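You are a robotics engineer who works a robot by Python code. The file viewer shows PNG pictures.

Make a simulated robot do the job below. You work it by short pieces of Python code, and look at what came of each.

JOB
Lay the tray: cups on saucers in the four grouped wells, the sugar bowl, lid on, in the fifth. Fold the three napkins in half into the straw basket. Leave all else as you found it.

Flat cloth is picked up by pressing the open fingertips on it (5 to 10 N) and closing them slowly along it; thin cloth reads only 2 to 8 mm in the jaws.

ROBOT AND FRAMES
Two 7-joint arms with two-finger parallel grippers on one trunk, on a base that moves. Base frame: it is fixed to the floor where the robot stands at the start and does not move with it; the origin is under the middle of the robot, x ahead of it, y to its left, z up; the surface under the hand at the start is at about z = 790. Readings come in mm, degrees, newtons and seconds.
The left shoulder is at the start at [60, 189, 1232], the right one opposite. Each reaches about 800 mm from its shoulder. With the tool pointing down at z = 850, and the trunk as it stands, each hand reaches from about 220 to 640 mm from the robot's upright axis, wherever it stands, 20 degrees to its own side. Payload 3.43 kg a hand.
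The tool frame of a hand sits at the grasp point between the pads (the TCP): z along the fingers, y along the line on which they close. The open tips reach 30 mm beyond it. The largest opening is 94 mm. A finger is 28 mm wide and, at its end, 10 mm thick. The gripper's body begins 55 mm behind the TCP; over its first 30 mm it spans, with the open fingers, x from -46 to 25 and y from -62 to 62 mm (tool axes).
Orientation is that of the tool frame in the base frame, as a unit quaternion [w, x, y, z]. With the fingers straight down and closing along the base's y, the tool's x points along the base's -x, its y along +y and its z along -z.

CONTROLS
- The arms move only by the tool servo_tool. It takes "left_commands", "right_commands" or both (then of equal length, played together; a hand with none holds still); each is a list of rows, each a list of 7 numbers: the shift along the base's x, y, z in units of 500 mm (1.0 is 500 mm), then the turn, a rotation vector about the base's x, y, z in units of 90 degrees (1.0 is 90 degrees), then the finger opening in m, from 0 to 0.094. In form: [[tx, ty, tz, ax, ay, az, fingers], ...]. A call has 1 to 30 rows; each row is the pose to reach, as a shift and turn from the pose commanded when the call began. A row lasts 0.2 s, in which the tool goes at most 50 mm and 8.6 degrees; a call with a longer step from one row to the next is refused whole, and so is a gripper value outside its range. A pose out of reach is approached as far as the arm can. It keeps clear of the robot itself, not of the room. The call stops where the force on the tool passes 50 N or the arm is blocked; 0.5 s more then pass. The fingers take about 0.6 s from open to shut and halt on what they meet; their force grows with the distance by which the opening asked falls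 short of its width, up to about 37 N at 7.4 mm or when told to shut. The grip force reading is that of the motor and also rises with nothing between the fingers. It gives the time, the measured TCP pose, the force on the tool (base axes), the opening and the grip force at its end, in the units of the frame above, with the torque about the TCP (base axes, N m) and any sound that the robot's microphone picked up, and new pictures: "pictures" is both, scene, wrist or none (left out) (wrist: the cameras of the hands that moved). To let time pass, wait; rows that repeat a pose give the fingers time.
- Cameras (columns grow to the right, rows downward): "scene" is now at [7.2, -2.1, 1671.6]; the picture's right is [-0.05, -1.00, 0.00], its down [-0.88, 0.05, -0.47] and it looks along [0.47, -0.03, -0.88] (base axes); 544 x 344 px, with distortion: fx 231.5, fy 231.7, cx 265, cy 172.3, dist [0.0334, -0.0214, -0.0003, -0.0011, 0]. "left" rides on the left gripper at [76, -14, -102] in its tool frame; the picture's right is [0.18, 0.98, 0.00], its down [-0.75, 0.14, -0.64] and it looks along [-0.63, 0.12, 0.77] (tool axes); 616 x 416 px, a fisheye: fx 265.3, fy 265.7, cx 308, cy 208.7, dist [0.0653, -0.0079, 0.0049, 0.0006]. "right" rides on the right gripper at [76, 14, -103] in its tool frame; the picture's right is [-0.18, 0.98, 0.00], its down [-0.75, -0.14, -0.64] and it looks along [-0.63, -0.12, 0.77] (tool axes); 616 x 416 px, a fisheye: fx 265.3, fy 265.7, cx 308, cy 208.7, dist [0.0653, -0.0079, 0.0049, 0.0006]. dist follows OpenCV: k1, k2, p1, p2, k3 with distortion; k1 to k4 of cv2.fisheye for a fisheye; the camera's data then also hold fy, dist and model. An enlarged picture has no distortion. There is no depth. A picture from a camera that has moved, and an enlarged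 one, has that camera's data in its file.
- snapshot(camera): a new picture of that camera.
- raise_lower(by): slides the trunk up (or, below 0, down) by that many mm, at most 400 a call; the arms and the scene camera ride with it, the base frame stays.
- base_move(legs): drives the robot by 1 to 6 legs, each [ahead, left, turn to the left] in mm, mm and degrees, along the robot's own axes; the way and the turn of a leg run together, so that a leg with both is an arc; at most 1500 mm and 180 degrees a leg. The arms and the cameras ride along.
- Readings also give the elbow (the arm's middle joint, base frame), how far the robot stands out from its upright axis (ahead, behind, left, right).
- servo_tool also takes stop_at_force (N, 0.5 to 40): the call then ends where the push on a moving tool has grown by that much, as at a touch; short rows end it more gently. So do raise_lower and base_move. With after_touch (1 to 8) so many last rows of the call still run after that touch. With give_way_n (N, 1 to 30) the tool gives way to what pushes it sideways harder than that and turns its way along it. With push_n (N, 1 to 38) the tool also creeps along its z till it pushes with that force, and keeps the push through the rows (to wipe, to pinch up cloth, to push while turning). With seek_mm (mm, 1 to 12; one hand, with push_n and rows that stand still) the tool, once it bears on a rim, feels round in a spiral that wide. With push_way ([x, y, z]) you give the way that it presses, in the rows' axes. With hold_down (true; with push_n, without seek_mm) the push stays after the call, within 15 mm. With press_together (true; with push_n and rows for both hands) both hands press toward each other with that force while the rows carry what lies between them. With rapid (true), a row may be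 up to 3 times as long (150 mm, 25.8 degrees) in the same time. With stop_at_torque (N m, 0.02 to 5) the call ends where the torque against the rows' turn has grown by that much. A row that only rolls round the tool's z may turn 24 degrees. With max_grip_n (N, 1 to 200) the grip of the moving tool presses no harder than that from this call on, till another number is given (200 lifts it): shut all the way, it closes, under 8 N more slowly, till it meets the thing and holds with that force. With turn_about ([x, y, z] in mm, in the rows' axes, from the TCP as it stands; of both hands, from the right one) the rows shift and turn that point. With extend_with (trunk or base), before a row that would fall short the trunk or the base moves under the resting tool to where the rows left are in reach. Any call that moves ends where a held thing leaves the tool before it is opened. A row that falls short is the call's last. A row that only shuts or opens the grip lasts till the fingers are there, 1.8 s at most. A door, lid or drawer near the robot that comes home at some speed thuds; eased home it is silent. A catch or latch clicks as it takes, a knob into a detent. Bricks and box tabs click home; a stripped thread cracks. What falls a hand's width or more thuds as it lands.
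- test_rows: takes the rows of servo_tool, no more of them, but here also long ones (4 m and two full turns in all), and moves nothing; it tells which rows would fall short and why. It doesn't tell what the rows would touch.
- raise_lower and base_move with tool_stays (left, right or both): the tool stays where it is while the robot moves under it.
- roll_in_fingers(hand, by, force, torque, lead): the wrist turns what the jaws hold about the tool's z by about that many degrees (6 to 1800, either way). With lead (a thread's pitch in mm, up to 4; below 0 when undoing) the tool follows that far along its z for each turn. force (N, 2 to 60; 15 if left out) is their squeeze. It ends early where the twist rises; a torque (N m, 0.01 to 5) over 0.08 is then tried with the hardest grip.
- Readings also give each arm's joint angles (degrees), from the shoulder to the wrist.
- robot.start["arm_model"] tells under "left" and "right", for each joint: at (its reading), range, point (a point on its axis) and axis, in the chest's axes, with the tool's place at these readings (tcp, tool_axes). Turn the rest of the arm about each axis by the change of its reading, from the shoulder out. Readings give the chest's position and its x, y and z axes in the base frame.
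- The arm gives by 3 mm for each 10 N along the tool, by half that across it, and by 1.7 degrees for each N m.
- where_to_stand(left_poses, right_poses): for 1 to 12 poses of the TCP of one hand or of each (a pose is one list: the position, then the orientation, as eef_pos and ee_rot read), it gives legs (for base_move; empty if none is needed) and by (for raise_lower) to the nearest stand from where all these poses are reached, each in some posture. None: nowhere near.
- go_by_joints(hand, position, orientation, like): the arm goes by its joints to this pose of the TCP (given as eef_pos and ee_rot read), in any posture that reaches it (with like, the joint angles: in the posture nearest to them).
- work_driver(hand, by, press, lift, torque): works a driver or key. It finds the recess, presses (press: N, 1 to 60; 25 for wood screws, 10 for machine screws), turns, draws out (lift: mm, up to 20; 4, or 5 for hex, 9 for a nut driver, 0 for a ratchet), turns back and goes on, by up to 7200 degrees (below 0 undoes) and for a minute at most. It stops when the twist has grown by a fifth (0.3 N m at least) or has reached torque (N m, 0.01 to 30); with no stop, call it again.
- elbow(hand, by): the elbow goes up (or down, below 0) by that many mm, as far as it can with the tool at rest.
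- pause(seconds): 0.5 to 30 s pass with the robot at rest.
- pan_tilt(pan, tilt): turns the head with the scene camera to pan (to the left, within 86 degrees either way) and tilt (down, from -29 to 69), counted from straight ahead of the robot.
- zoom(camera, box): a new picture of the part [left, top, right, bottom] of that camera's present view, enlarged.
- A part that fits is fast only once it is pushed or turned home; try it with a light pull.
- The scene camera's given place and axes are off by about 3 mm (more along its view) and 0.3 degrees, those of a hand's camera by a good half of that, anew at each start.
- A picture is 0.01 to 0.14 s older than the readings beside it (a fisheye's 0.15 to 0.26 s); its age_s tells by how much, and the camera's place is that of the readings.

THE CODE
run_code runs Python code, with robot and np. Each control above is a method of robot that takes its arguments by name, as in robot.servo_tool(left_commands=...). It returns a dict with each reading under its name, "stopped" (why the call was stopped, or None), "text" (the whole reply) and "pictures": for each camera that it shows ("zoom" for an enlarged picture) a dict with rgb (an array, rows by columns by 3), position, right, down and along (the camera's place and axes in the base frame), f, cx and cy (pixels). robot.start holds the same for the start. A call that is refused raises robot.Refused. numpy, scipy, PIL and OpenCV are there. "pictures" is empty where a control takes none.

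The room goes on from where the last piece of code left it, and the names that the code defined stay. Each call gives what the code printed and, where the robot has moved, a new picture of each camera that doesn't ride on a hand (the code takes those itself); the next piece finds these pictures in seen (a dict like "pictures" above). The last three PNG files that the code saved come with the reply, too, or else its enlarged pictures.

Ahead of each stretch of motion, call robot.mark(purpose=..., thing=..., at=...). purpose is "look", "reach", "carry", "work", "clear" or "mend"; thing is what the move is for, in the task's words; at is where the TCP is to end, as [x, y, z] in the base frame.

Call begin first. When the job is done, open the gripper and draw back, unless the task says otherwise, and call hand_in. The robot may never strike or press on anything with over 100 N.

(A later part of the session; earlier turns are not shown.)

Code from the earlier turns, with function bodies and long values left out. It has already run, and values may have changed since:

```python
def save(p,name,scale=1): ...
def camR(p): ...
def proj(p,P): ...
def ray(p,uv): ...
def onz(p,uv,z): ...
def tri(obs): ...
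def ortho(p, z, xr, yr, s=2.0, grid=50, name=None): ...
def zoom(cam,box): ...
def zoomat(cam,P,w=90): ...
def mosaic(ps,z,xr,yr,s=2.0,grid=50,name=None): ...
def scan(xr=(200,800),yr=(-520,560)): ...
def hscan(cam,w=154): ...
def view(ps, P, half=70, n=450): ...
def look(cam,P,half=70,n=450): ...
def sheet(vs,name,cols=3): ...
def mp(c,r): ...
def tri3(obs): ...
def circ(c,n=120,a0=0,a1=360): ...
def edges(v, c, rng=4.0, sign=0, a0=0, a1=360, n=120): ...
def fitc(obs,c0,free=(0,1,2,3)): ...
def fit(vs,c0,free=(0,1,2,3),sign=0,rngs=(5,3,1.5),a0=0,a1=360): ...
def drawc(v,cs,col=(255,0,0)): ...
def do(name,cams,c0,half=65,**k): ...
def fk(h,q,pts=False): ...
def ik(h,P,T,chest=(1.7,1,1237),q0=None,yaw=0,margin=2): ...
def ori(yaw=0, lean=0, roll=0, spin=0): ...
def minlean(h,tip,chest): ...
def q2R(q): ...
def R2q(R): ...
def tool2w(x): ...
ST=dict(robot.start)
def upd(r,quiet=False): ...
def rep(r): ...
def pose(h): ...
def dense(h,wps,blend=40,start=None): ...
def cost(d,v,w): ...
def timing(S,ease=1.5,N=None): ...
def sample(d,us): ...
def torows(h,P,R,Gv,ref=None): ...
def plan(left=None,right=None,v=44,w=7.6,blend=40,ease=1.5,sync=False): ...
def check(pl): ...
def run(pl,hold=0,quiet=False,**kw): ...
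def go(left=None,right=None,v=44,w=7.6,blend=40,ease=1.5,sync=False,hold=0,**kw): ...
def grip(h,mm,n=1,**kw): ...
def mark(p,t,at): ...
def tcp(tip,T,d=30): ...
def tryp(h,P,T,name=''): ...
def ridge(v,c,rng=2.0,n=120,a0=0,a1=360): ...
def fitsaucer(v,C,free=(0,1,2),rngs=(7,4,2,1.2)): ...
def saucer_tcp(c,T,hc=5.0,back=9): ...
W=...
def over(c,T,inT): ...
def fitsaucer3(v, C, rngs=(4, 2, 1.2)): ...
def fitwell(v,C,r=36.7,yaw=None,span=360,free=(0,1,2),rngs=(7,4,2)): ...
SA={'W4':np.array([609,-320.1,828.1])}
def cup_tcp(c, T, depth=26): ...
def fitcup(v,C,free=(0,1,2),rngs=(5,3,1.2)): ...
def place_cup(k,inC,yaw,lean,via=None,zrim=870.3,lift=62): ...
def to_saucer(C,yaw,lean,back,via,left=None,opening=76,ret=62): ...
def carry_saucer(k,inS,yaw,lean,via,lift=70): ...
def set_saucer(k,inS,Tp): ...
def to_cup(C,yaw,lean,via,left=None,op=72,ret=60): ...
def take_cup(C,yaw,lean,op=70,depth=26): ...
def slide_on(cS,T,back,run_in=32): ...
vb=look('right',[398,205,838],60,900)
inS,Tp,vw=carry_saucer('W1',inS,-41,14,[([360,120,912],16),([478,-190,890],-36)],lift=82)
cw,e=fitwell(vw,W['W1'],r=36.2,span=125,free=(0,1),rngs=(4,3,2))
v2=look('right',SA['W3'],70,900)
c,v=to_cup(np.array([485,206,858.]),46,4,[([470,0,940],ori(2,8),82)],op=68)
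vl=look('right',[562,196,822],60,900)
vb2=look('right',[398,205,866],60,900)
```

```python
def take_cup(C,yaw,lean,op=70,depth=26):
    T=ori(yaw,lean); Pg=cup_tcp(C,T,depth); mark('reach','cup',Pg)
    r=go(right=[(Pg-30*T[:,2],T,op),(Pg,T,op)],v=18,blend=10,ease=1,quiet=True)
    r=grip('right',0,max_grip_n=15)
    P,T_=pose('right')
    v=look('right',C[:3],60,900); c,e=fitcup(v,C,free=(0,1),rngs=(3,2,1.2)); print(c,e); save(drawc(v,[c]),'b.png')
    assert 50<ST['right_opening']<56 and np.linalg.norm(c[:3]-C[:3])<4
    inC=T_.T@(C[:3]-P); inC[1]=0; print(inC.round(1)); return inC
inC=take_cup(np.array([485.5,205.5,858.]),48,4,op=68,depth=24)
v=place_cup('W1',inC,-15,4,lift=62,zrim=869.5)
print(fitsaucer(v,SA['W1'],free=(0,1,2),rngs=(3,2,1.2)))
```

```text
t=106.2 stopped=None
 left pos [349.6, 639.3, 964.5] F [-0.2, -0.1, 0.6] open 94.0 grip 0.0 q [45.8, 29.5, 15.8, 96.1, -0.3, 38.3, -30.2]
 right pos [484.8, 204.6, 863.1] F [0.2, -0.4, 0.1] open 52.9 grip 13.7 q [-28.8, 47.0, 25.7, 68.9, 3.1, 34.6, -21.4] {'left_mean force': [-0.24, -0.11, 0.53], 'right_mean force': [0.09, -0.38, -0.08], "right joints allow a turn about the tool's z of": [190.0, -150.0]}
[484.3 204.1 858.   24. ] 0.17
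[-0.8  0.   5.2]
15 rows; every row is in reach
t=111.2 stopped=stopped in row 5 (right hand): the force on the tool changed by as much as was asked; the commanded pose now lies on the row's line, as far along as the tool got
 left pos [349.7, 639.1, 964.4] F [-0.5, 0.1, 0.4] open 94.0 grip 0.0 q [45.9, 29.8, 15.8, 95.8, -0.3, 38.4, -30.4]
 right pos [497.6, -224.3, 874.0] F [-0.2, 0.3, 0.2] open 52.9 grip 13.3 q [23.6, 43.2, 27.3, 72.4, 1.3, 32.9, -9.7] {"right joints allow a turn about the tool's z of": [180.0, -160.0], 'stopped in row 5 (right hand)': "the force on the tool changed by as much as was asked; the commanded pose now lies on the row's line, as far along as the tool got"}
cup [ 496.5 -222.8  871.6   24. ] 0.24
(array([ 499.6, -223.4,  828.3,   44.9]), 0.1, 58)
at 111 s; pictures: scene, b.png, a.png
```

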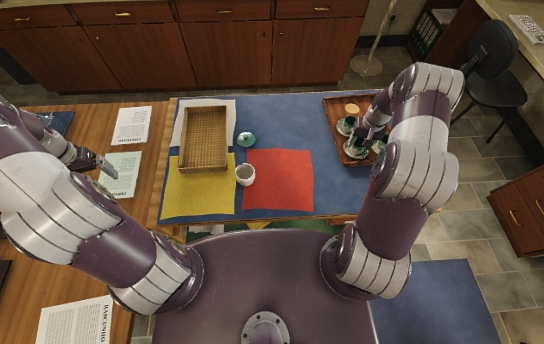

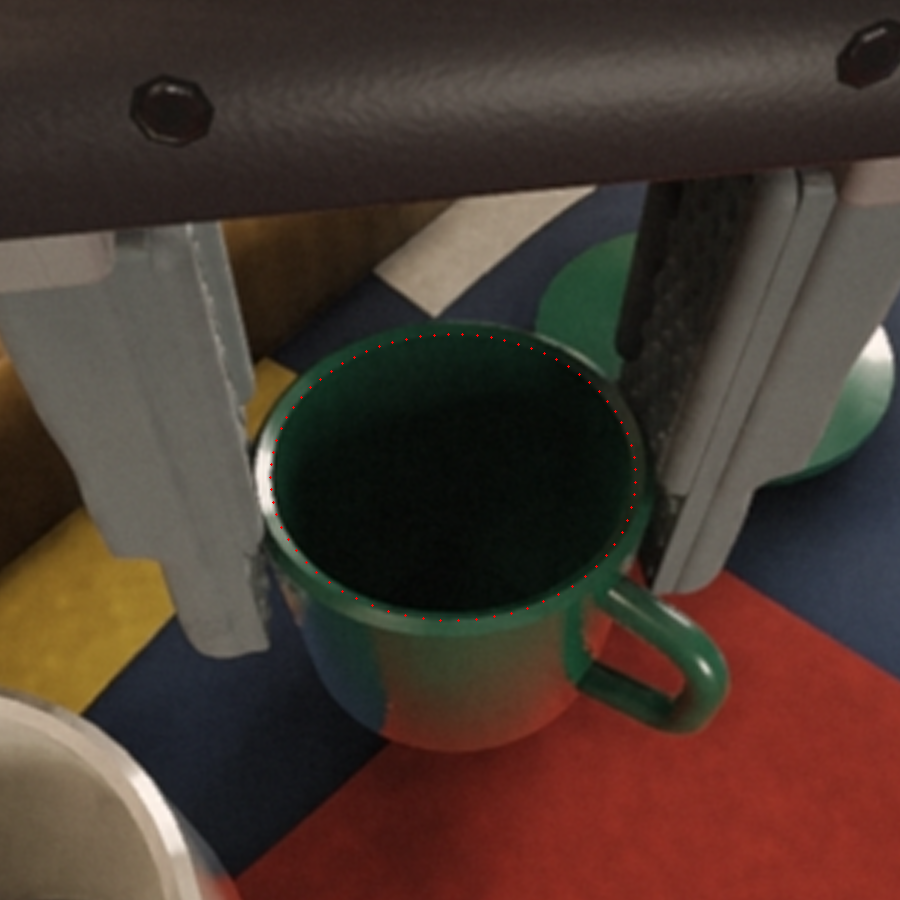

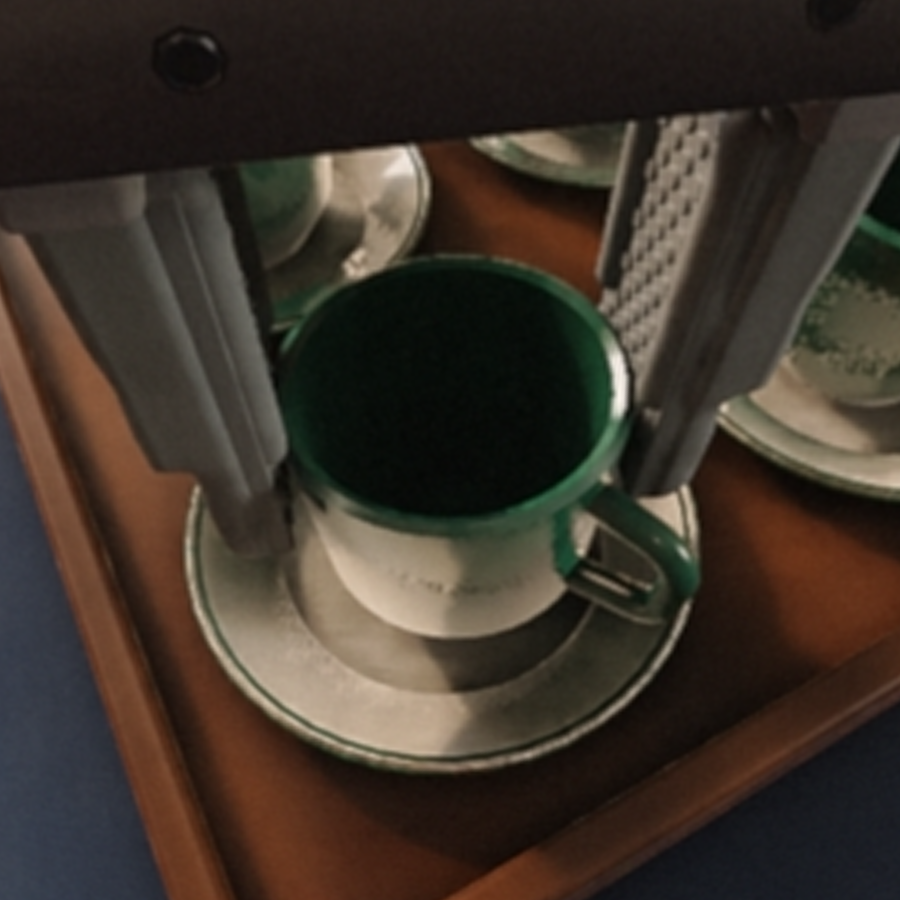

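```python
cb,e=fit([vb2],[397,204,866,33],free=(0,1,3),sign=-1,rngs=(3,2,1.2),a0=20,a1=220); print(cb,e)
# side view: outline points
print('rim',onz(vb,[[177,312],[731,305],[450,181],[450,436]],866))
print('foot',onz(vb,[[452,784]],807.5))
D=np.linalg.norm(np.array([398,205,838])-vb['position']); print(D,vb['along'])
cs=[[397,204,866,33.3],[397,204,838,35.3],[397,204,807.5,28.3]]
save(drawc(vb,cs),'a.png')
cl,e=fit([vl],[560,198,820,35],free=(0,1,3),rngs=(8,4,2),a0=60,a1=180); print('lid',cl,e)
for y in (-19,0,8):
  for z in (839,900):
    T=ori(y,32); tryp('right',tcp([722,-262,z],T),T,(y,z))
T=ori(35,32); tryp('right',tcp([405,210,832],T),T,'bowl')
```

```text
[397.  204.  866.   33.1] 0.1
rim [[395.02649618 239.81450267 866.        ]
 [374.90976789 178.23602883 866.        ]
 [421.41339638 196.62436464 866.        ]
 [358.28682655 219.2065275  866.        ]]
foot [[368.54990681 215.26557426 807.5       ]]
213.82256662943698 [ 0.79879314 -0.28575094 -0.52941091]
lid [565.9 204.3 820.   34.5] 0.12
(-19, 839) every row is in reach
(-19, 900) every row is in reach
(0, 839) every row is in reach
(0, 900) every row is in reach
(8, 839) right hand would fall short: row 8 (row 8: the arm is stretched; short by 6.0 mm and 1.0 degrees; the last pose is in reach with the trunk moved by -50.0 mm; with extend_with the robot looks for a place from which the rows are in reach)
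(8, 900) every row is in reach
bowl every row is in reach
at 111 s; pictures: scene, a.png
```

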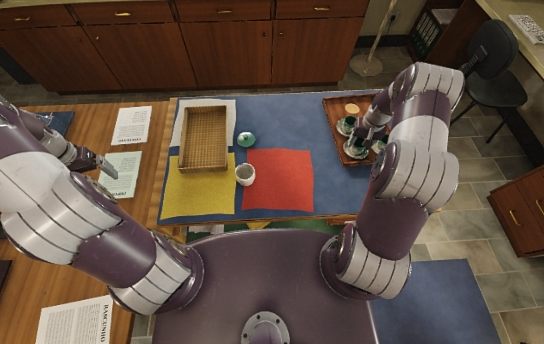

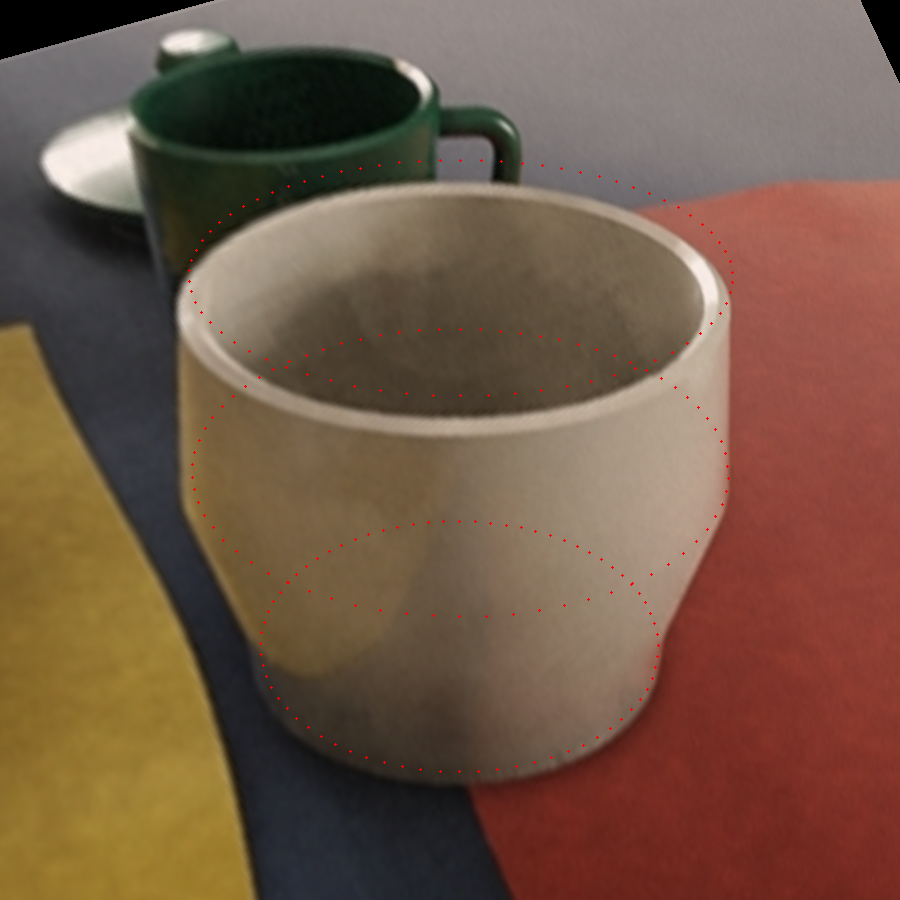

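```python
e2=edges(vb2,cb,1.2,-1,20,220)
cB,e=fitc([(vb2,e2[::10]),(vb,np.array([[177,312],[731,305],[450,181],[450,433.]]))],[397,205,862,34]); print(cB.round(1),e)
B=np.array([396.5,205,862.])
Tb=ori(35,32); Pg=cup_tcp(B,Tb,32); Pre=Pg-62*Tb[:,2]
P,T_=pose('right')
mark('clear','cup',P-60*T_[:,2]); grip('right',76)
mark('reach','sugar bowl',Pg)
pl=plan(right=[(P-62*T_[:,2]+[0,0,10],T_,76),([400,20,945],ori(12,20),94),(Pre-20*Tb[:,2],Tb,94),(Pre,Tb,94)],blend=[25,100,20])
r=check(pl); assert 'every row is in reach' in r['text']
run(pl)
v=look('right',B,60,900); save(drawc(v,[[*B,34]]),'a.png')
```

```text
[396.7 204.9 862.6  34.1] 0.13342827736226326
t=111.8 stopped=None
 left pos [349.6, 639.1, 964.5] F [-0.2, 0.2, 0.3] open 94.0 grip 0.0 q [45.9, 29.7, 15.8, 95.9, -0.2, 38.4, -30.5]
 right pos [497.5, -224.4, 873.9] F [-0.3, 0.4, -0.2] open 76.0 grip 0.1 q [23.5, 43.6, 27.0, 72.1, 0.8, 33.6, -9.2] {'left_mean force': [-0.34, 0.17, 0.34], 'right_mean force': [-0.31, 0.27, -0.18], "right joints allow a turn about the tool's z of": [180.0, -160.0]}
14 rows; right hand would fall short: row 13, 14 (row 13: joint 2, 5 at its end (1 is at the shoulder); short by 13.0 mm and 2.0 degrees; another posture of the arm reaches the last pose; with extend_with the robot looks for a place from which the rows are in reach)
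Traceback (most recent call last):
  File "code51", line 10, in <module>
    r=check(pl); assert 'every row is in reach' in r['text']
                        ^^^^^^^^^^^^^^^^^^^^^^^^^^^^^^^^^^^^
AssertionError
at 112 s; pictures: scene
```

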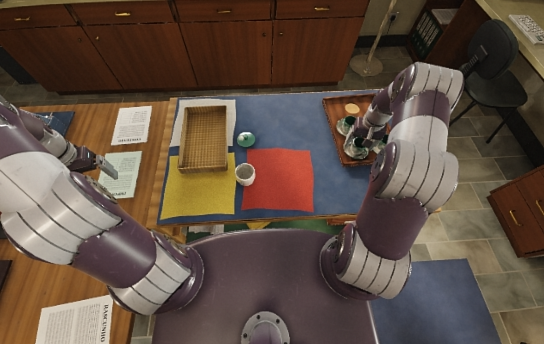

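```python
def az(h,P):
    ch=ST['chest position']; return float(np.degrees(np.arctan2(P[1]-(ch[1]+(188 if h=='left' else -190)),P[0]-ch[0]-58)))
print(ST['chest position'],az('right',Pg))
P,T_=pose('right')
ok=None
for lv,dy in ((10,0),(16,0),(6,0),(10,3),(10,-3),(22,0)):
    Tb=ori(az('right',Pg)+dy,32); Pg=cup_tcp(B,Tb,32); Pre=Pg-62*Tb[:,2]
    V=np.array([420,20,945.]); V2=np.array([372,150,945.])
    wp=[(P-62*T_[:,2]+[0,0,10],T_,76),(V,ori(az('right',V)+dy,lv),94),(V2,ori(az('right',V2)+dy,(lv+32)/2+4),94),(Pre,Tb,94)]
    pl=plan(right=wp+[(Pg,Tb,94)],blend=[25,100,30,10]); r=check(pl)
    if 'every row is in reach' in r['text']: ok=wp; print(lv,dy); break
```

```text
[1.8, 154.3, 1136.9] 35.56407815033263
15 rows; every row is in reach
10 0
at 112 s; pictures: scene
```

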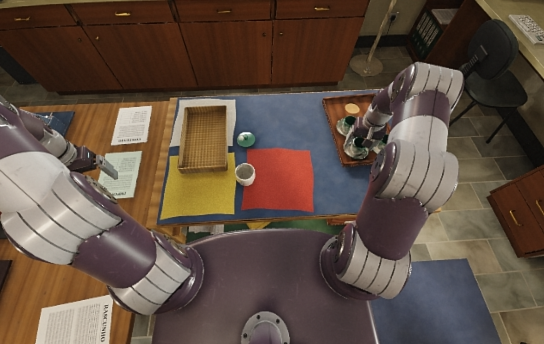

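```python
mark('reach','sugar bowl',Pg)
pl=plan(right=ok,blend=[25,100,30]); r=check(pl); assert 'every row is in reach' in r['text']
run(pl)
v=look('right',B,60,900); save(drawc(v,[[*B,34]]),'a.png')
```

```text
14 rows; every row is in reach
t=116.2 stopped=None
 left pos [349.4, 639.2, 964.5] F [-0.1, 0.0, 0.3] open 94.0 grip 0.1 q [45.7, 30.4, 14.5, 96.8, -0.3, 38.0, -30.2]
 right pos [368.0, 185.0, 905.7] F [0.1, 0.2, -0.2] open 92.9 grip 0.0 q [-35.3, -12.8, 83.7, 85.1, -4.2, -8.3, 4.2] {"right joints allow a turn about the tool's z of": [170.0, -190.0]}
at 116 s; pictures: scene, a.png
```

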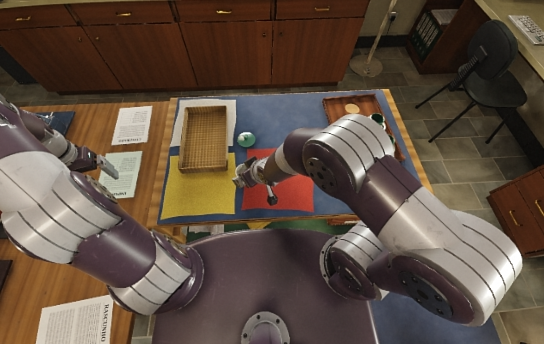

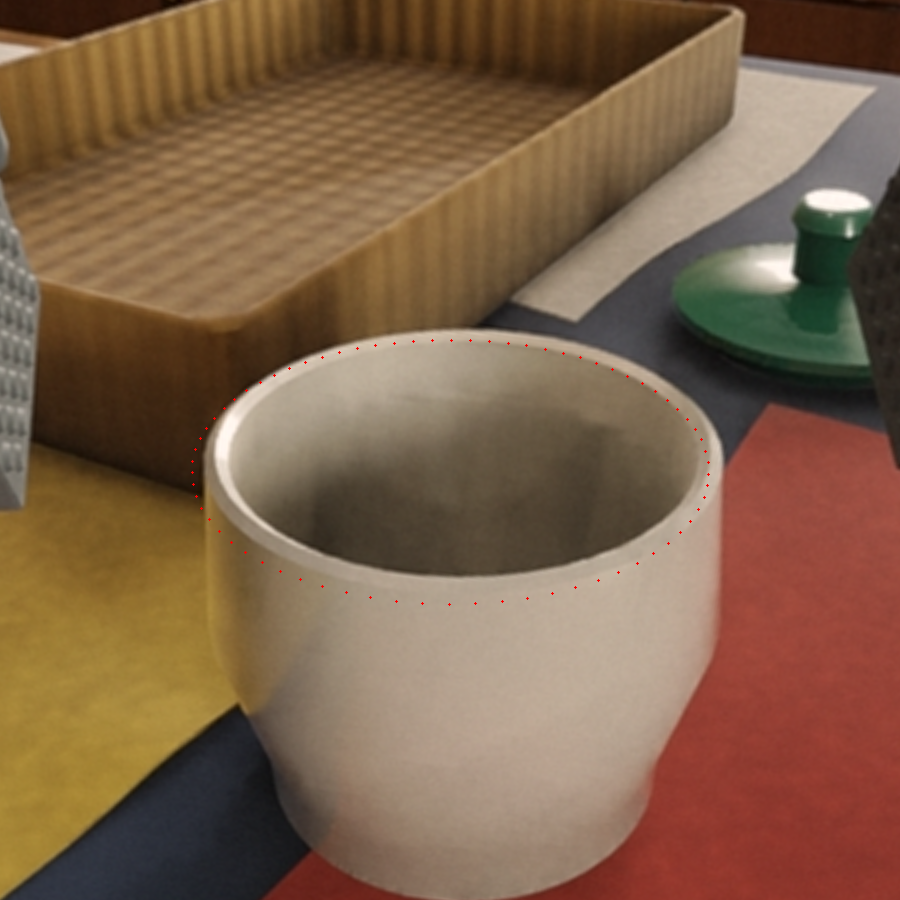

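```python
cB,e=fitc([(v,np.array([[204,462],[724,458],[465,329],[465,594.]]))],[*B,34.1],free=(0,1,2)); print(cB.round(1),e)
B=cB[:3].copy(); Pg=cup_tcp(B,Tb,32); mark('reach','sugar bowl',Pg)
pl=plan(right=[(Pg-35*Tb[:,2],Tb,92),(Pg,Tb,92)],v=18,blend=10,ease=1); r=check(pl); assert 'every row is in reach' in r['text']
run(pl,quiet=True)
r=grip('right',0,max_grip_n=20)
P,T_=pose('right'); inB=T_.T@(B-P); print(inB)
v=look('right',B+[0,0,-20],60,900); save(drawc(v,[[*B,34.1],[B[0],B[1],B[2]-56,28.5]]),'a.png')
```

```text
[397.  203.2 863.9  34.1] 0.1678658499103527
5 rows; every row is in reach
t=119.8 stopped=None
 left pos [349.5, 639.3, 964.5] F [0.0, -0.2, 0.4] open 94.0 grip 0.1 q [45.7, 30.1, 15.0, 96.5, -0.3, 38.2, -30.2]
 right pos [394.0, 201.0, 855.5] F [0.1, 0.5, -0.1] open 71.6 grip 18.6 q [-35.1, 6.1, 79.2, 75.8, -1.7, -13.6, 1.5] {'left_mean force': [-0.24, -0.05, 0.4], 'right_mean force': [-0.12, 0.22, -0.23], "right joints allow a turn about the tool's z of": [180.0, -180.0]}
[-7.61569441  0.06487504 -5.16619474]
at 120 s; pictures: scene, a.png
```

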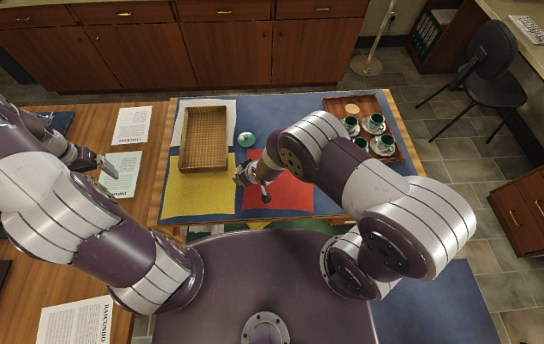

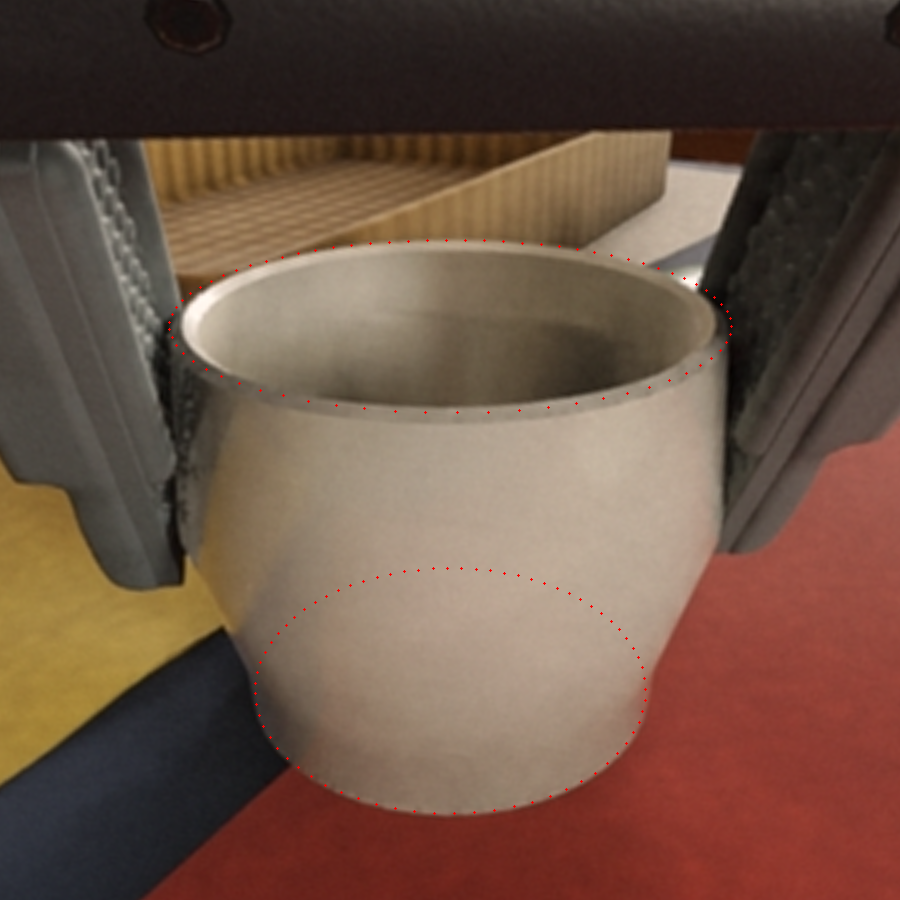

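```python
W['W5']=np.array([712.6,-261.8,819.3])
P,T_=pose('right'); inF=T_.T@(B-[0,0,56]-P)
Tp=ori(-6,32)
mark('carry','sugar bowl',over(W['W5']+[0,0,-4.8],Tp,inF))
def wpf(p,dy=0):
    y=az('right',p)+dy; T=ori(y,32); return (over(p,T,inF),T)
wp=[wpf([420,200,890]),wpf([540,90,900]),wpf([660,-60,900]),(over([712,-235,888],ori(-6,32),inF),Tp),(over(W['W5']+[0,0,48],Tp,inF),Tp)]
pl=plan(right=wp,blend=[35,60,60,20],v=38); r=check(pl); assert 'every row is in reach' in r['text']
run(pl)
P,T_=pose('right'); F=P+T_@inF
v=look('right',F+[0,0,20],70,900)
vw=look('right',W['W5'],60,900); cw,e=fitwell(vw,W['W5'],r=31.2,span=200,rngs=(5,3,2)); print(cw,e)
for z in (817.5,819.3,821): print(fitwell(vw,np.array([*W['W5'][:2],z]),r=31.2,span=190,free=(0,1,3),rngs=(5,3,2)))
print(F)
sheet([drawc(v,[[*F,28.5],[F[0],F[1],F[2]+56,34.1]]),drawc(vw,[cw])],'a.png',2)
```

```text
19 rows; right hand would fall short: row 10, 11, 12, 13, 14, 15, 16, 17, 18, 19 (row 10: the arm can't take that pose from this posture; short by 22.0 mm and 2.0 degrees; another posture of the arm reaches the last pose; with extend_with the robot looks for a place from which the rows are in reach)
Traceback (most recent call last):
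  File "code55", line 9, in <module>
    pl=plan(right=wp,blend=[35,60,60,20],v=38); r=check(pl); assert 'every row is in reach' in r['text']
                                                                    ^^^^^^^^^^^^^^^^^^^^^^^^^^^^^^^^^^^^
AssertionError
at 120 s; pictures: scene
```

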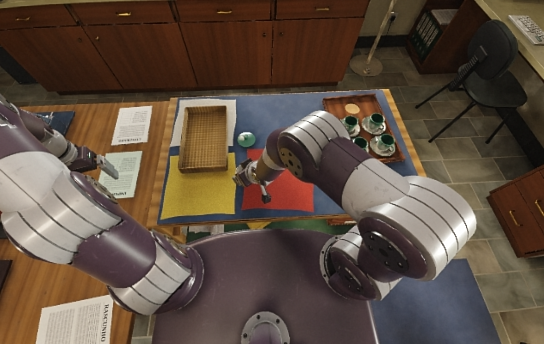

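```python
def ck(pl):
    N=len(next(iter(pl.values()))[0]); idx=np.unique(np.round(np.linspace(0,N-1,min(N,30))).astype(int))
    r=robot.test_rows(**{h+'_commands':torows(h,p[0][idx],p[1][idx],p[2][idx]) for h,p in pl.items()}); return 'every row is in reach' in r['text'], r['text']
good=[]
for d1,d2,d3 in [(0,0,0),(1,1,1),(-1,-1,-1),(2,2,2),(-2,-2,-2),(0,4,4),(0,-4,-4),(0,8,8),(0,-8,-8),(3,12,12),(-3,-12,-12)]:
    for z in (900,925):
        wp=[wpf([420,200,z-10],d1),wpf([540,90,z],d2),wpf([660,-60,z],d3),(over([712,-235,888],Tp,inF),Tp),(over(W['W5']+[0,0,48],Tp,inF),Tp)]
        pl=plan(right=wp,blend=[35,60,60,20],v=38); o,t=ck(pl); print(d1,d2,d3,z,o,'' if o else t[30:150])
        if o: good.append((d1,d2,d3,z))
```

```text
0 0 0 900 False ow 10, 11, 12, 13, 14, 15, 16, 17, 18, 19 (row 10: the arm can't take that pose from this posture; short by 22.0 mm and 
0 0 0 925 True 
1 1 1 900 False ow 10, 12, 13, 14, 15, 16, 17, 18, 19 (row 10: the arm can't take that pose from this posture; short by 22.0 mm and 2.0 
1 1 1 925 False ow 9, 11, 12, 13, 14, 15, 16, 17, 18, 19, 20 (row 9: the arm can't take that pose from this posture; short by 6.0 mm and
-1 -1 -1 900 True 
-1 -1 -1 925 False ow 10, 11, 12, 13, 14, 15, 16, 17, 18, 19, 20 (row 10: the arm can't take that pose from this posture; short by 36.0 mm 
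2 2 2 900 False ow 12, 13, 14, 15, 16, 17, 18, 19 (row 12: joint 5 at its end (1 is at the shoulder); short by 20.0 mm and 2.0 degrees; 
2 2 2 925 False ow 12, 13, 14, 15, 16, 17, 18, 19, 20 (row 12: joint 5 at its end (1 is at the shoulder); short by 18.0 mm and 2.0 degre
-2 -2 -2 900 False ow 10, 11, 12, 13, 14, 15, 16, 17, 18, 19 (row 10: the arm can't take that pose from this posture; short by 23.0 mm and 
-2 -2 -2 925 False ow 10, 11, 12, 13, 14, 15, 16, 17, 18, 19, 20 (row 10: the arm can't take that pose from this posture; short by 33.0 mm 
0 4 4 900 False ow 16, 17, 18, 19 (row 16: joint 5 at its end (1 is at the shoulder); short by 25.0 mm and 1.0 degrees; another posture 
0 4 4 925 True 
0 -4 -4 900 True 
0 -4 -4 925 True 
0 8 8 900 False ow 17, 18, 19 (row 17: joint 5 at its end (1 is at the shoulder); short by 26.0 mm and 2.0 degrees; another posture of t
0 8 8 925 True 
0 -8 -8 900 True 
0 -8 -8 925 True 
3 12 12 900 False ow 17, 18, 19 (row 17: joint 5 at its end (1 is at the shoulder); short by 17.0 mm and 2.0 degrees; another posture of t
3 12 12 925 False ow 18, 19, 20 (row 18: joint 5 at its end (1 is at the shoulder); short by 21.0 mm and 2.0 degrees; another posture of t
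-3 -12 -12 900 False ow 14, 15, 16, 17, 18, 19 (row 14: joint 5 at its end (1 is at the shoulder); short by 14.0 mm and 1.0 degrees; another 
-3 -12 -12 925 False ow 15, 16, 17, 18, 19, 20 (row 15: joint 5 at its end (1 is at the shoulder); short by 25.0 mm and 1.0 degrees; another
at 120 s; pictures: scene
```

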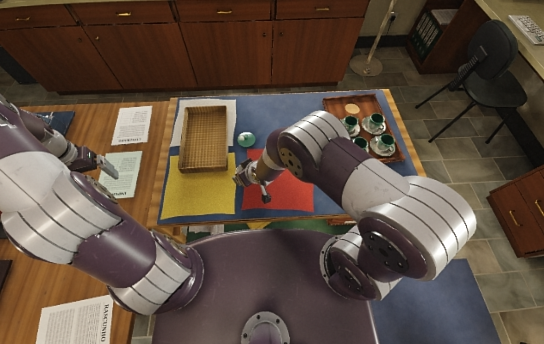

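```python
wp=[wpf([420,200,905],0),wpf([540,90,915],-6),wpf([660,-60,915],-6),(over([712,-235,895],Tp,inF),Tp),(over(W['W5']+[0,0,52],Tp,inF),Tp)]
pl=plan(right=wp,blend=[35,60,60,20],v=38); o,t=ck(pl); print(t); assert o
run(pl)
P,T_=pose('right'); F=P+T_@inF
v=look('right',F+[0,0,20],70,900)
vw=look('right',W['W5'],60,900); cw,e=fitwell(vw,W['W5'],r=31.2,span=200,rngs=(5,3,2)); print(cw,e)
for z in (817.5,819.3,821): print(fitwell(vw,np.array([*W['W5'][:2],z]),r=31.2,span=190,free=(0,1,3),rngs=(5,3,2)))
print(F)
sheet([drawc(v,[[*F,28.5],[F[0],F[1],F[2]+56,34.1]]),drawc(vw,[cw])],'a.png',2)
```

```text
every row is in reach
t=124.4 stopped=None
 left pos [349.5, 639.5, 964.4] F [-0.2, 0.2, 0.3] open 94.0 grip 0.0 q [46.0, 29.7, 16.2, 95.6, -0.2, 38.2, -30.6]
 right pos [709.8, -261.4, 920.2] F [-0.1, 0.4, -1.6] open 71.6 grip 17.8 q [21.6, 76.4, 12.3, 19.3, 12.6, 41.8, -23.1] {"right joints allow a turn about the tool's z of": [190.0, -150.0]}
[ 710.9 -259.6  822.8   31.2] 0.1
(array([ 715.2, -260.5,  817.5,   32.3]), 0.11)
(array([ 713.8, -260.2,  819.3,   31.9]), 0.11)
(array([ 712.4, -259.9,  821. ,   31.6]), 0.1)
[ 712.95476783 -261.82293565  872.60206069]
at 124 s; pictures: scene, a.png
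```

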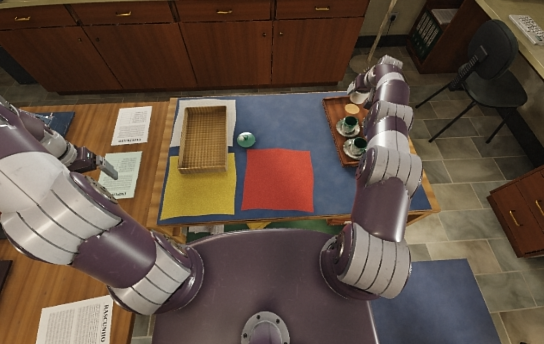

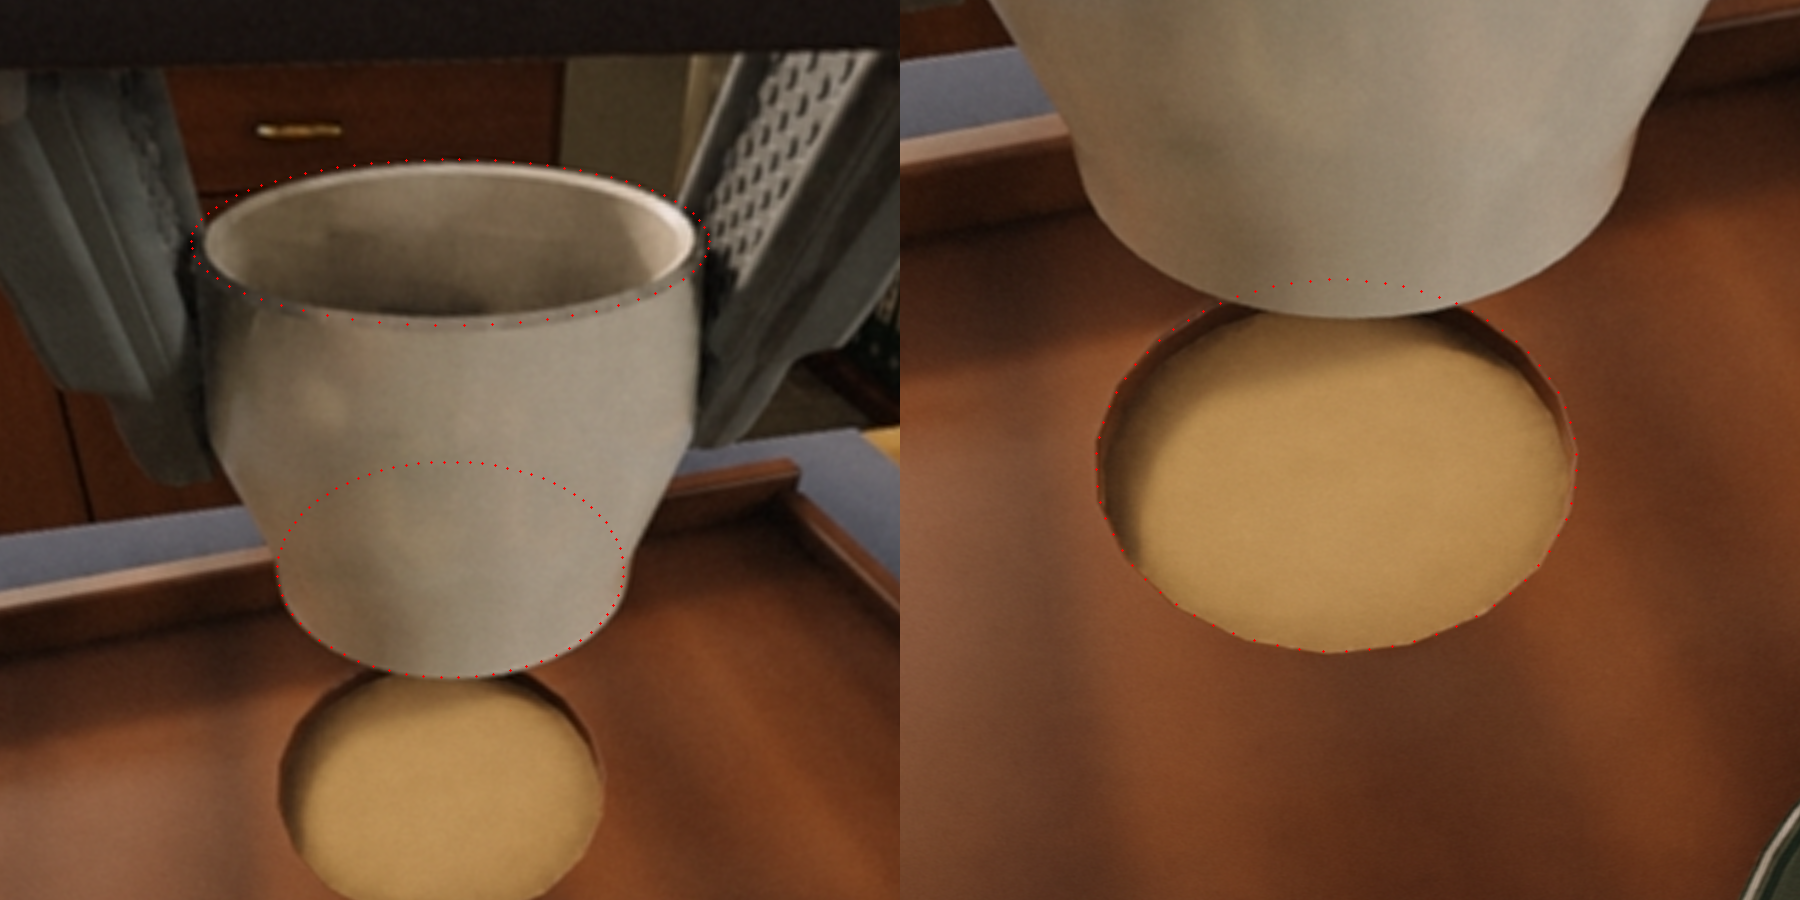

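```python
ims=[]
for k in ('W3','W4'):
    vv=look('right',SA[k]+[20,0,0],75,800); c,e,n=fitsaucer(vv,SA[k]+[0,1,1],rngs=(4,3,2,1.2)); print(k,SA[k],c,e,n); ims.append(drawc(vv,[c]))
sheet(ims,'a.png',2)
cf,e=fit([v],[*F,28.5],free=(0,1,3),sign=-1,rngs=(2,1.2),a0=174-85,a1=174+85); print('foot',cf,e)
```

```text
W3 [ 601.7 -216.1  828.4] [ 601.2 -215.   828.9   44.9] 0.02 39
W4 [ 609.  -320.1  828.1] [ 608.8 -320.5  829.4   44.9] 0.03 43
foot [ 713.3 -262.2  872.6   29.1] 0.1
at 124 s; pictures: a.png
```

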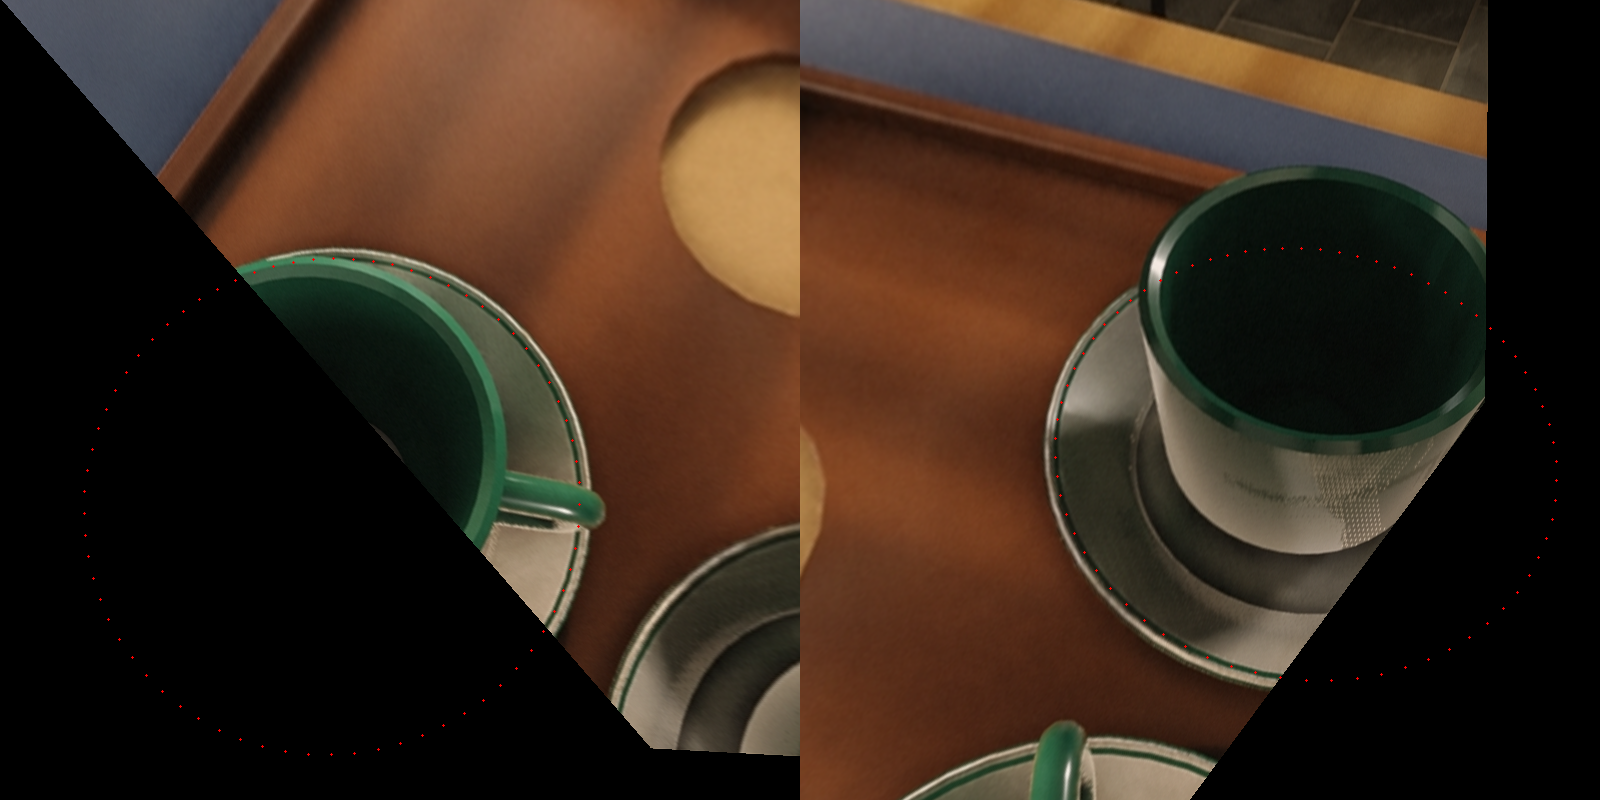

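```python
Pt=over([712.4,-259.8,812.5],Tp,inF); mark('carry','sugar bowl',Pt)
pl=plan(right=[(Pt+[0,0,14],Tp),(Pt,Tp)],v=[20,3],blend=3,ease=0.5); o,t=ck(pl); print(t); assert o
run(pl,stop_at_force=3)
P,T_=pose('right'); F=P+T_@inF; print(F)
v=look('right',F+[0,0,20],60,900); save(drawc(v,[[*F,29],[F[0],F[1],F[2]+56,34.1]]),'a.png')
```

```text
every row is in reach
t=128.0 stopped=stopped in row 8 (right hand): the force on the tool changed by as much as was asked; the commanded pose now lies on the row's line, as far along as the tool got
 left pos [349.7, 639.1, 964.4] F [-0.1, 0.2, 0.3] open 94.0 grip 0.1 q [46.0, 29.7, 16.2, 95.7, -0.2, 38.2, -30.5]
 right pos [709.2, -259.7, 862.6] F [0.3, -0.1, -0.2] open 71.6 grip 17.9 q [21.5, 87.3, 7.0, 16.4, 13.7, 38.9, -23.5] {"right joints allow a turn about the tool's z of": [190.0, -150.0], 'stopped in row 8 (right hand)': "the force on the tool changed by as much as was asked; the commanded pose now lies on the row's line, as far along as the tool got"}
[ 712.79144571 -259.76690762  815.03118351]
at 128 s; pictures: scene, a.png
```

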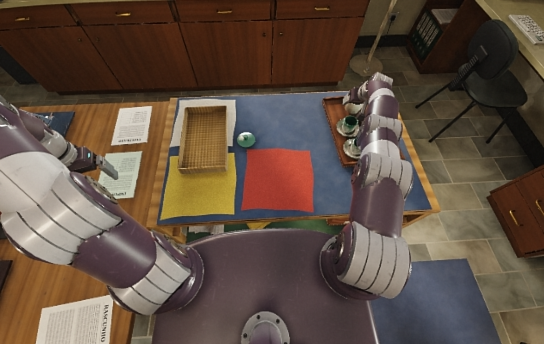

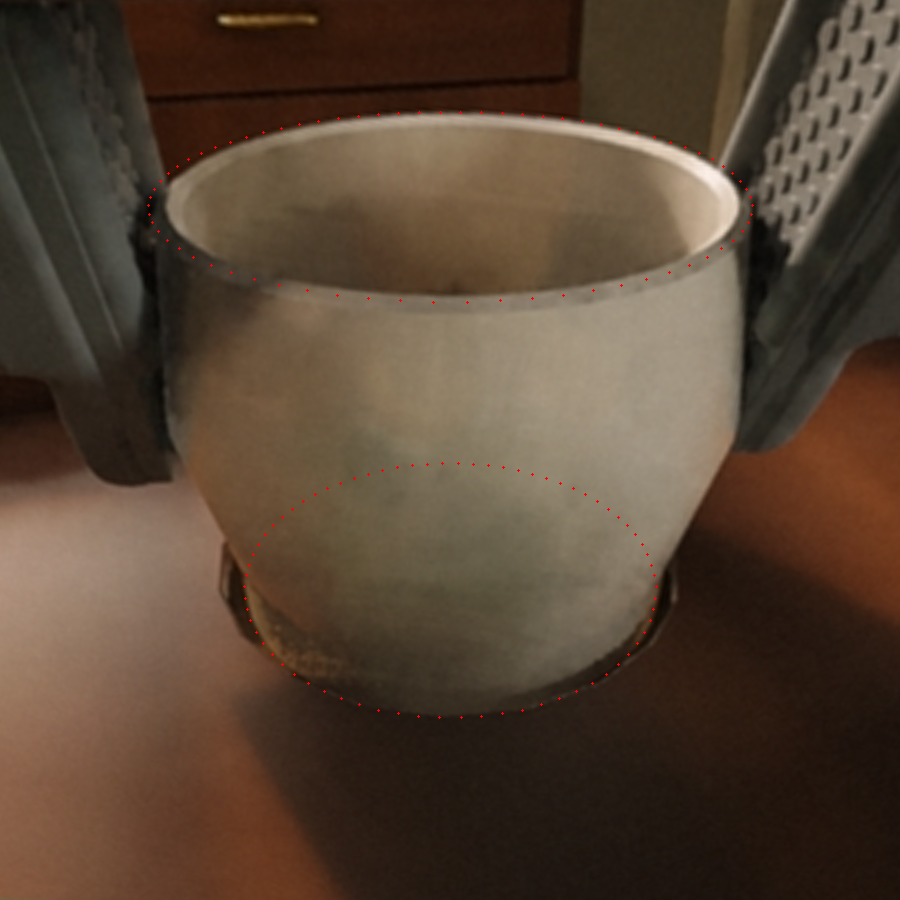

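```python
BOWL=F+[0,0,56]
P,T_=pose('right')
K=np.array([570,204,834.])
Tl=ori(az('right',K),27); f=np.array([-Tl[0,0],-Tl[1,0],0]); f/=np.linalg.norm(f)
Pg=K+5*f+[0,0,-5]-26.5*Tl[:,2]; Pre=Pg-42*Tl[:,2]
V=np.array([620,-40,935.])
wp=[(P-62*T_[:,2]+[0,0,14],T_,92),(V,ori(az('right',V),26),70),(Pre-25*Tl[:,2],Tl,44),(Pre,Tl,44)]
mark('clear','sugar bowl',wp[0][0]); grip('right',92)
mark('reach','lid',Pg)
pl=plan(right=wp+[(Pg,Tl,44)],blend=[25,100,20,5]); o,t=ck(pl); print(t); assert o
pl=plan(right=wp,blend=[25,100,20]); o,t=ck(pl); print(t); assert o
run(pl)
v=look('right',[570,204,822],50,1000); save(v,'a.png')
```

```text
t=128.5 stopped=None
 left pos [349.6, 639.1, 964.5] F [-0.1, 0.1, 0.2] open 94.0 grip 0.0 q [46.0, 29.7, 16.2, 95.7, -0.2, 38.2, -30.5]
 right pos [708.5, -259.7, 862.6] F [0.0, -0.2, 0.0] open 92.5 grip 0.0 q [21.5, 86.9, 7.5, 16.5, 13.7, 38.7, -23.6] {'left_mean force': [-0.21, 0.06, 0.26], 'right_mean force': [0.26, -0.17, -0.15], "right joints allow a turn about the tool's z of": [190.0, -150.0]}
every row is in reach
every row is in reach
t=132.0 stopped=None
 left pos [349.7, 638.9, 964.6] F [-0.5, 0.2, 0.2] open 94.0 grip 0.0 q [45.8, 29.9, 15.3, 96.5, -0.3, 38.0, -30.2]
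 right pos [547.0, 192.9, 889.4] F [0.3, -0.5, -0.2] open 44.6 grip 0.0 q [-25.0, 30.1, 54.4, 55.0, 2.2, 13.5, -2.7] {"right joints allow a turn about the tool's z of": [170.0, -170.0]}
at 132 s; pictures: scene, a.png
```

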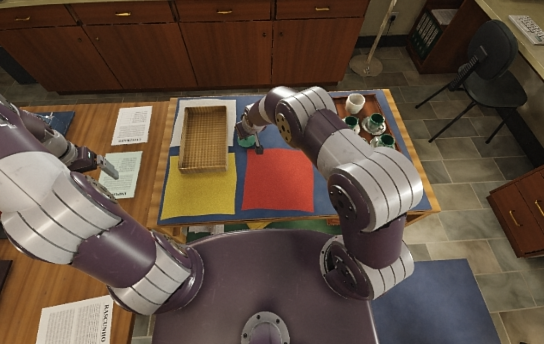

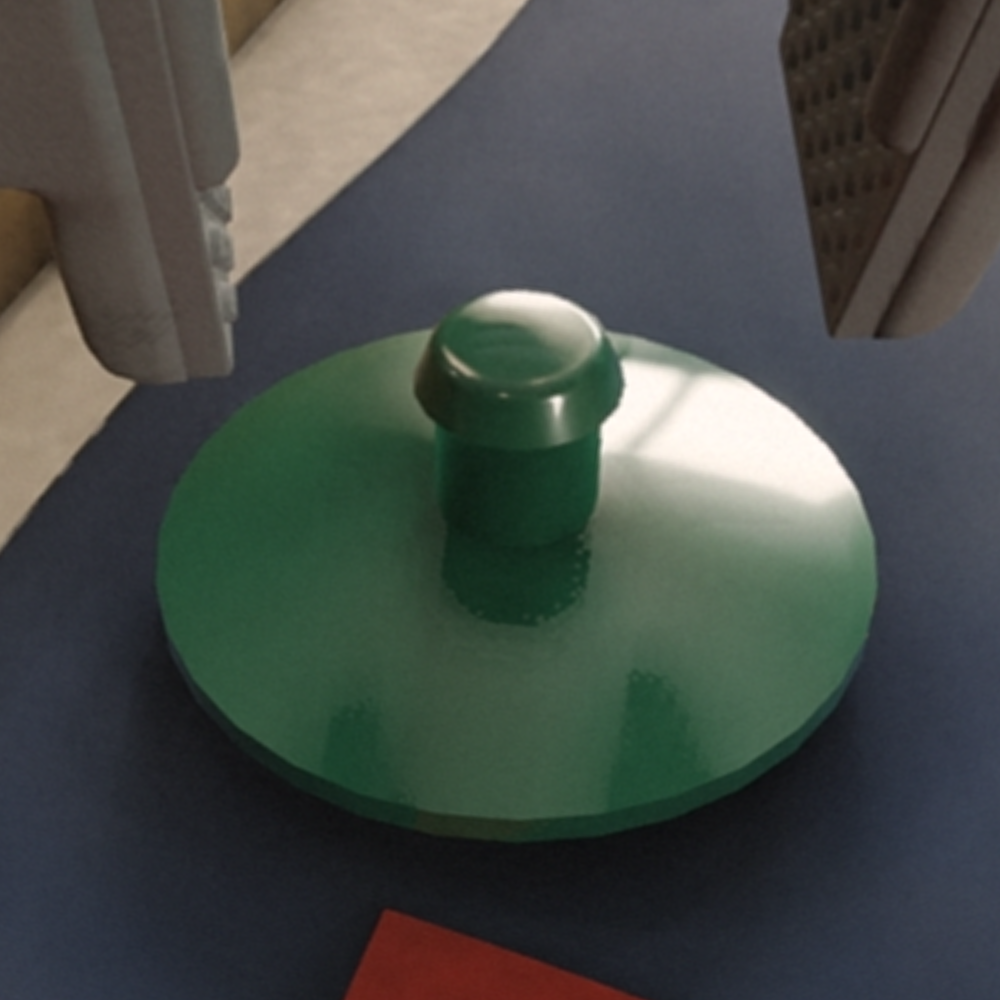

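```python
vl1=v
pts=np.array([[157,575],[877,575],[515,819],[420,812],[330,783],[715,783],[800,727],[175,490],[250,400],[350,348],[720,368],[820,437],[240,728]])
pts0=np.array([[147,455],[668,440],[170,360],[230,292],[300,255],[410,647],[520,622],[600,575],[165,520]])
cl,e=fitc([(vl1,pts),(vl,pts0)],[567,203,817,35.5]); print(cl.round(1),e)
for r_ in (35,35.5,36): print(fitc([(vl1,pts)],[567,203,817,r_],free=(0,1,2))[0].round(1))
def zat(v,uv,xy,r=0):
    d=ray(v,uv)[0]; o=v['position']; dist=np.linalg.norm(np.array(xy)-o[:2])-r; return o[2]+d[2]/np.hypot(d[0],d[1])*dist
for nm,uv,r_ in (('top',[520,338],0),('ridge near',[520,448],9.5),('stem base near',[520,546],7.7),('disc low',[515,841],cl[3])): print(nm,zat(vl1,uv,cl[:2],r_))
```

```text
[571.9 203.1 815.7  36.9] 0.2928580340782325
[565.2 200.6 822.4  35. ]
[567.  201.2 820.6  35.5]
[568.8 201.8 818.8  36. ]
top 841.0105509758977
ridge near 835.502842157291
stem base near 821.5006692160866
disc low 812.7807753262484
at 132 s; pictures: none, as the robot has not moved
```

```python
LID=np.array([569.3,202,818.3])
Pg=np.array([569.3,202,833.])+5*f-26.5*Tl[:,2]; mark('reach','lid',Pg)
go(right=[(Pg-20*Tl[:,2],Tl,40),(Pg,Tl,40)],v=14,blend=8,ease=1,quiet=True)
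grip('right',0,max_grip_n=20)
P,T_=pose('right')
v=look('right',LID+[0,0,5],50,1000); c,e=fit([v],[*LID,36.1],free=(0,1),rngs=(2,1.2),a0=az('right',LID)+60,a1=az('right',LID)+300); print(c,e)
save(drawc(v,[[*LID,36.1]]),'a.png'); inL=T_.T@(LID-P)
```

```text
t=134.7 stopped=None
 left pos [349.7, 639.2, 964.4] F [-0.2, 0.0, 0.4] open 94.0 grip 0.0 q [45.8, 29.9, 15.3, 96.5, -0.3, 38.0, -30.3]
 right pos [562.6, 199.2, 856.8] F [0.1, 0.0, -0.7] open 18.7 grip 18.2 q [-25.1, 39.3, 51.4, 49.2, -0.7, 13.0, 0.7] {'left_mean force': [-0.16, -0.01, 0.42], 'right_mean force': [0.11, -0.05, -0.19], "right joints allow a turn about the tool's z of": [170.0, -170.0]}
[568.6 201.9 818.3  36.1] 0.1
at 135 s; pictures: scene, a.png
```

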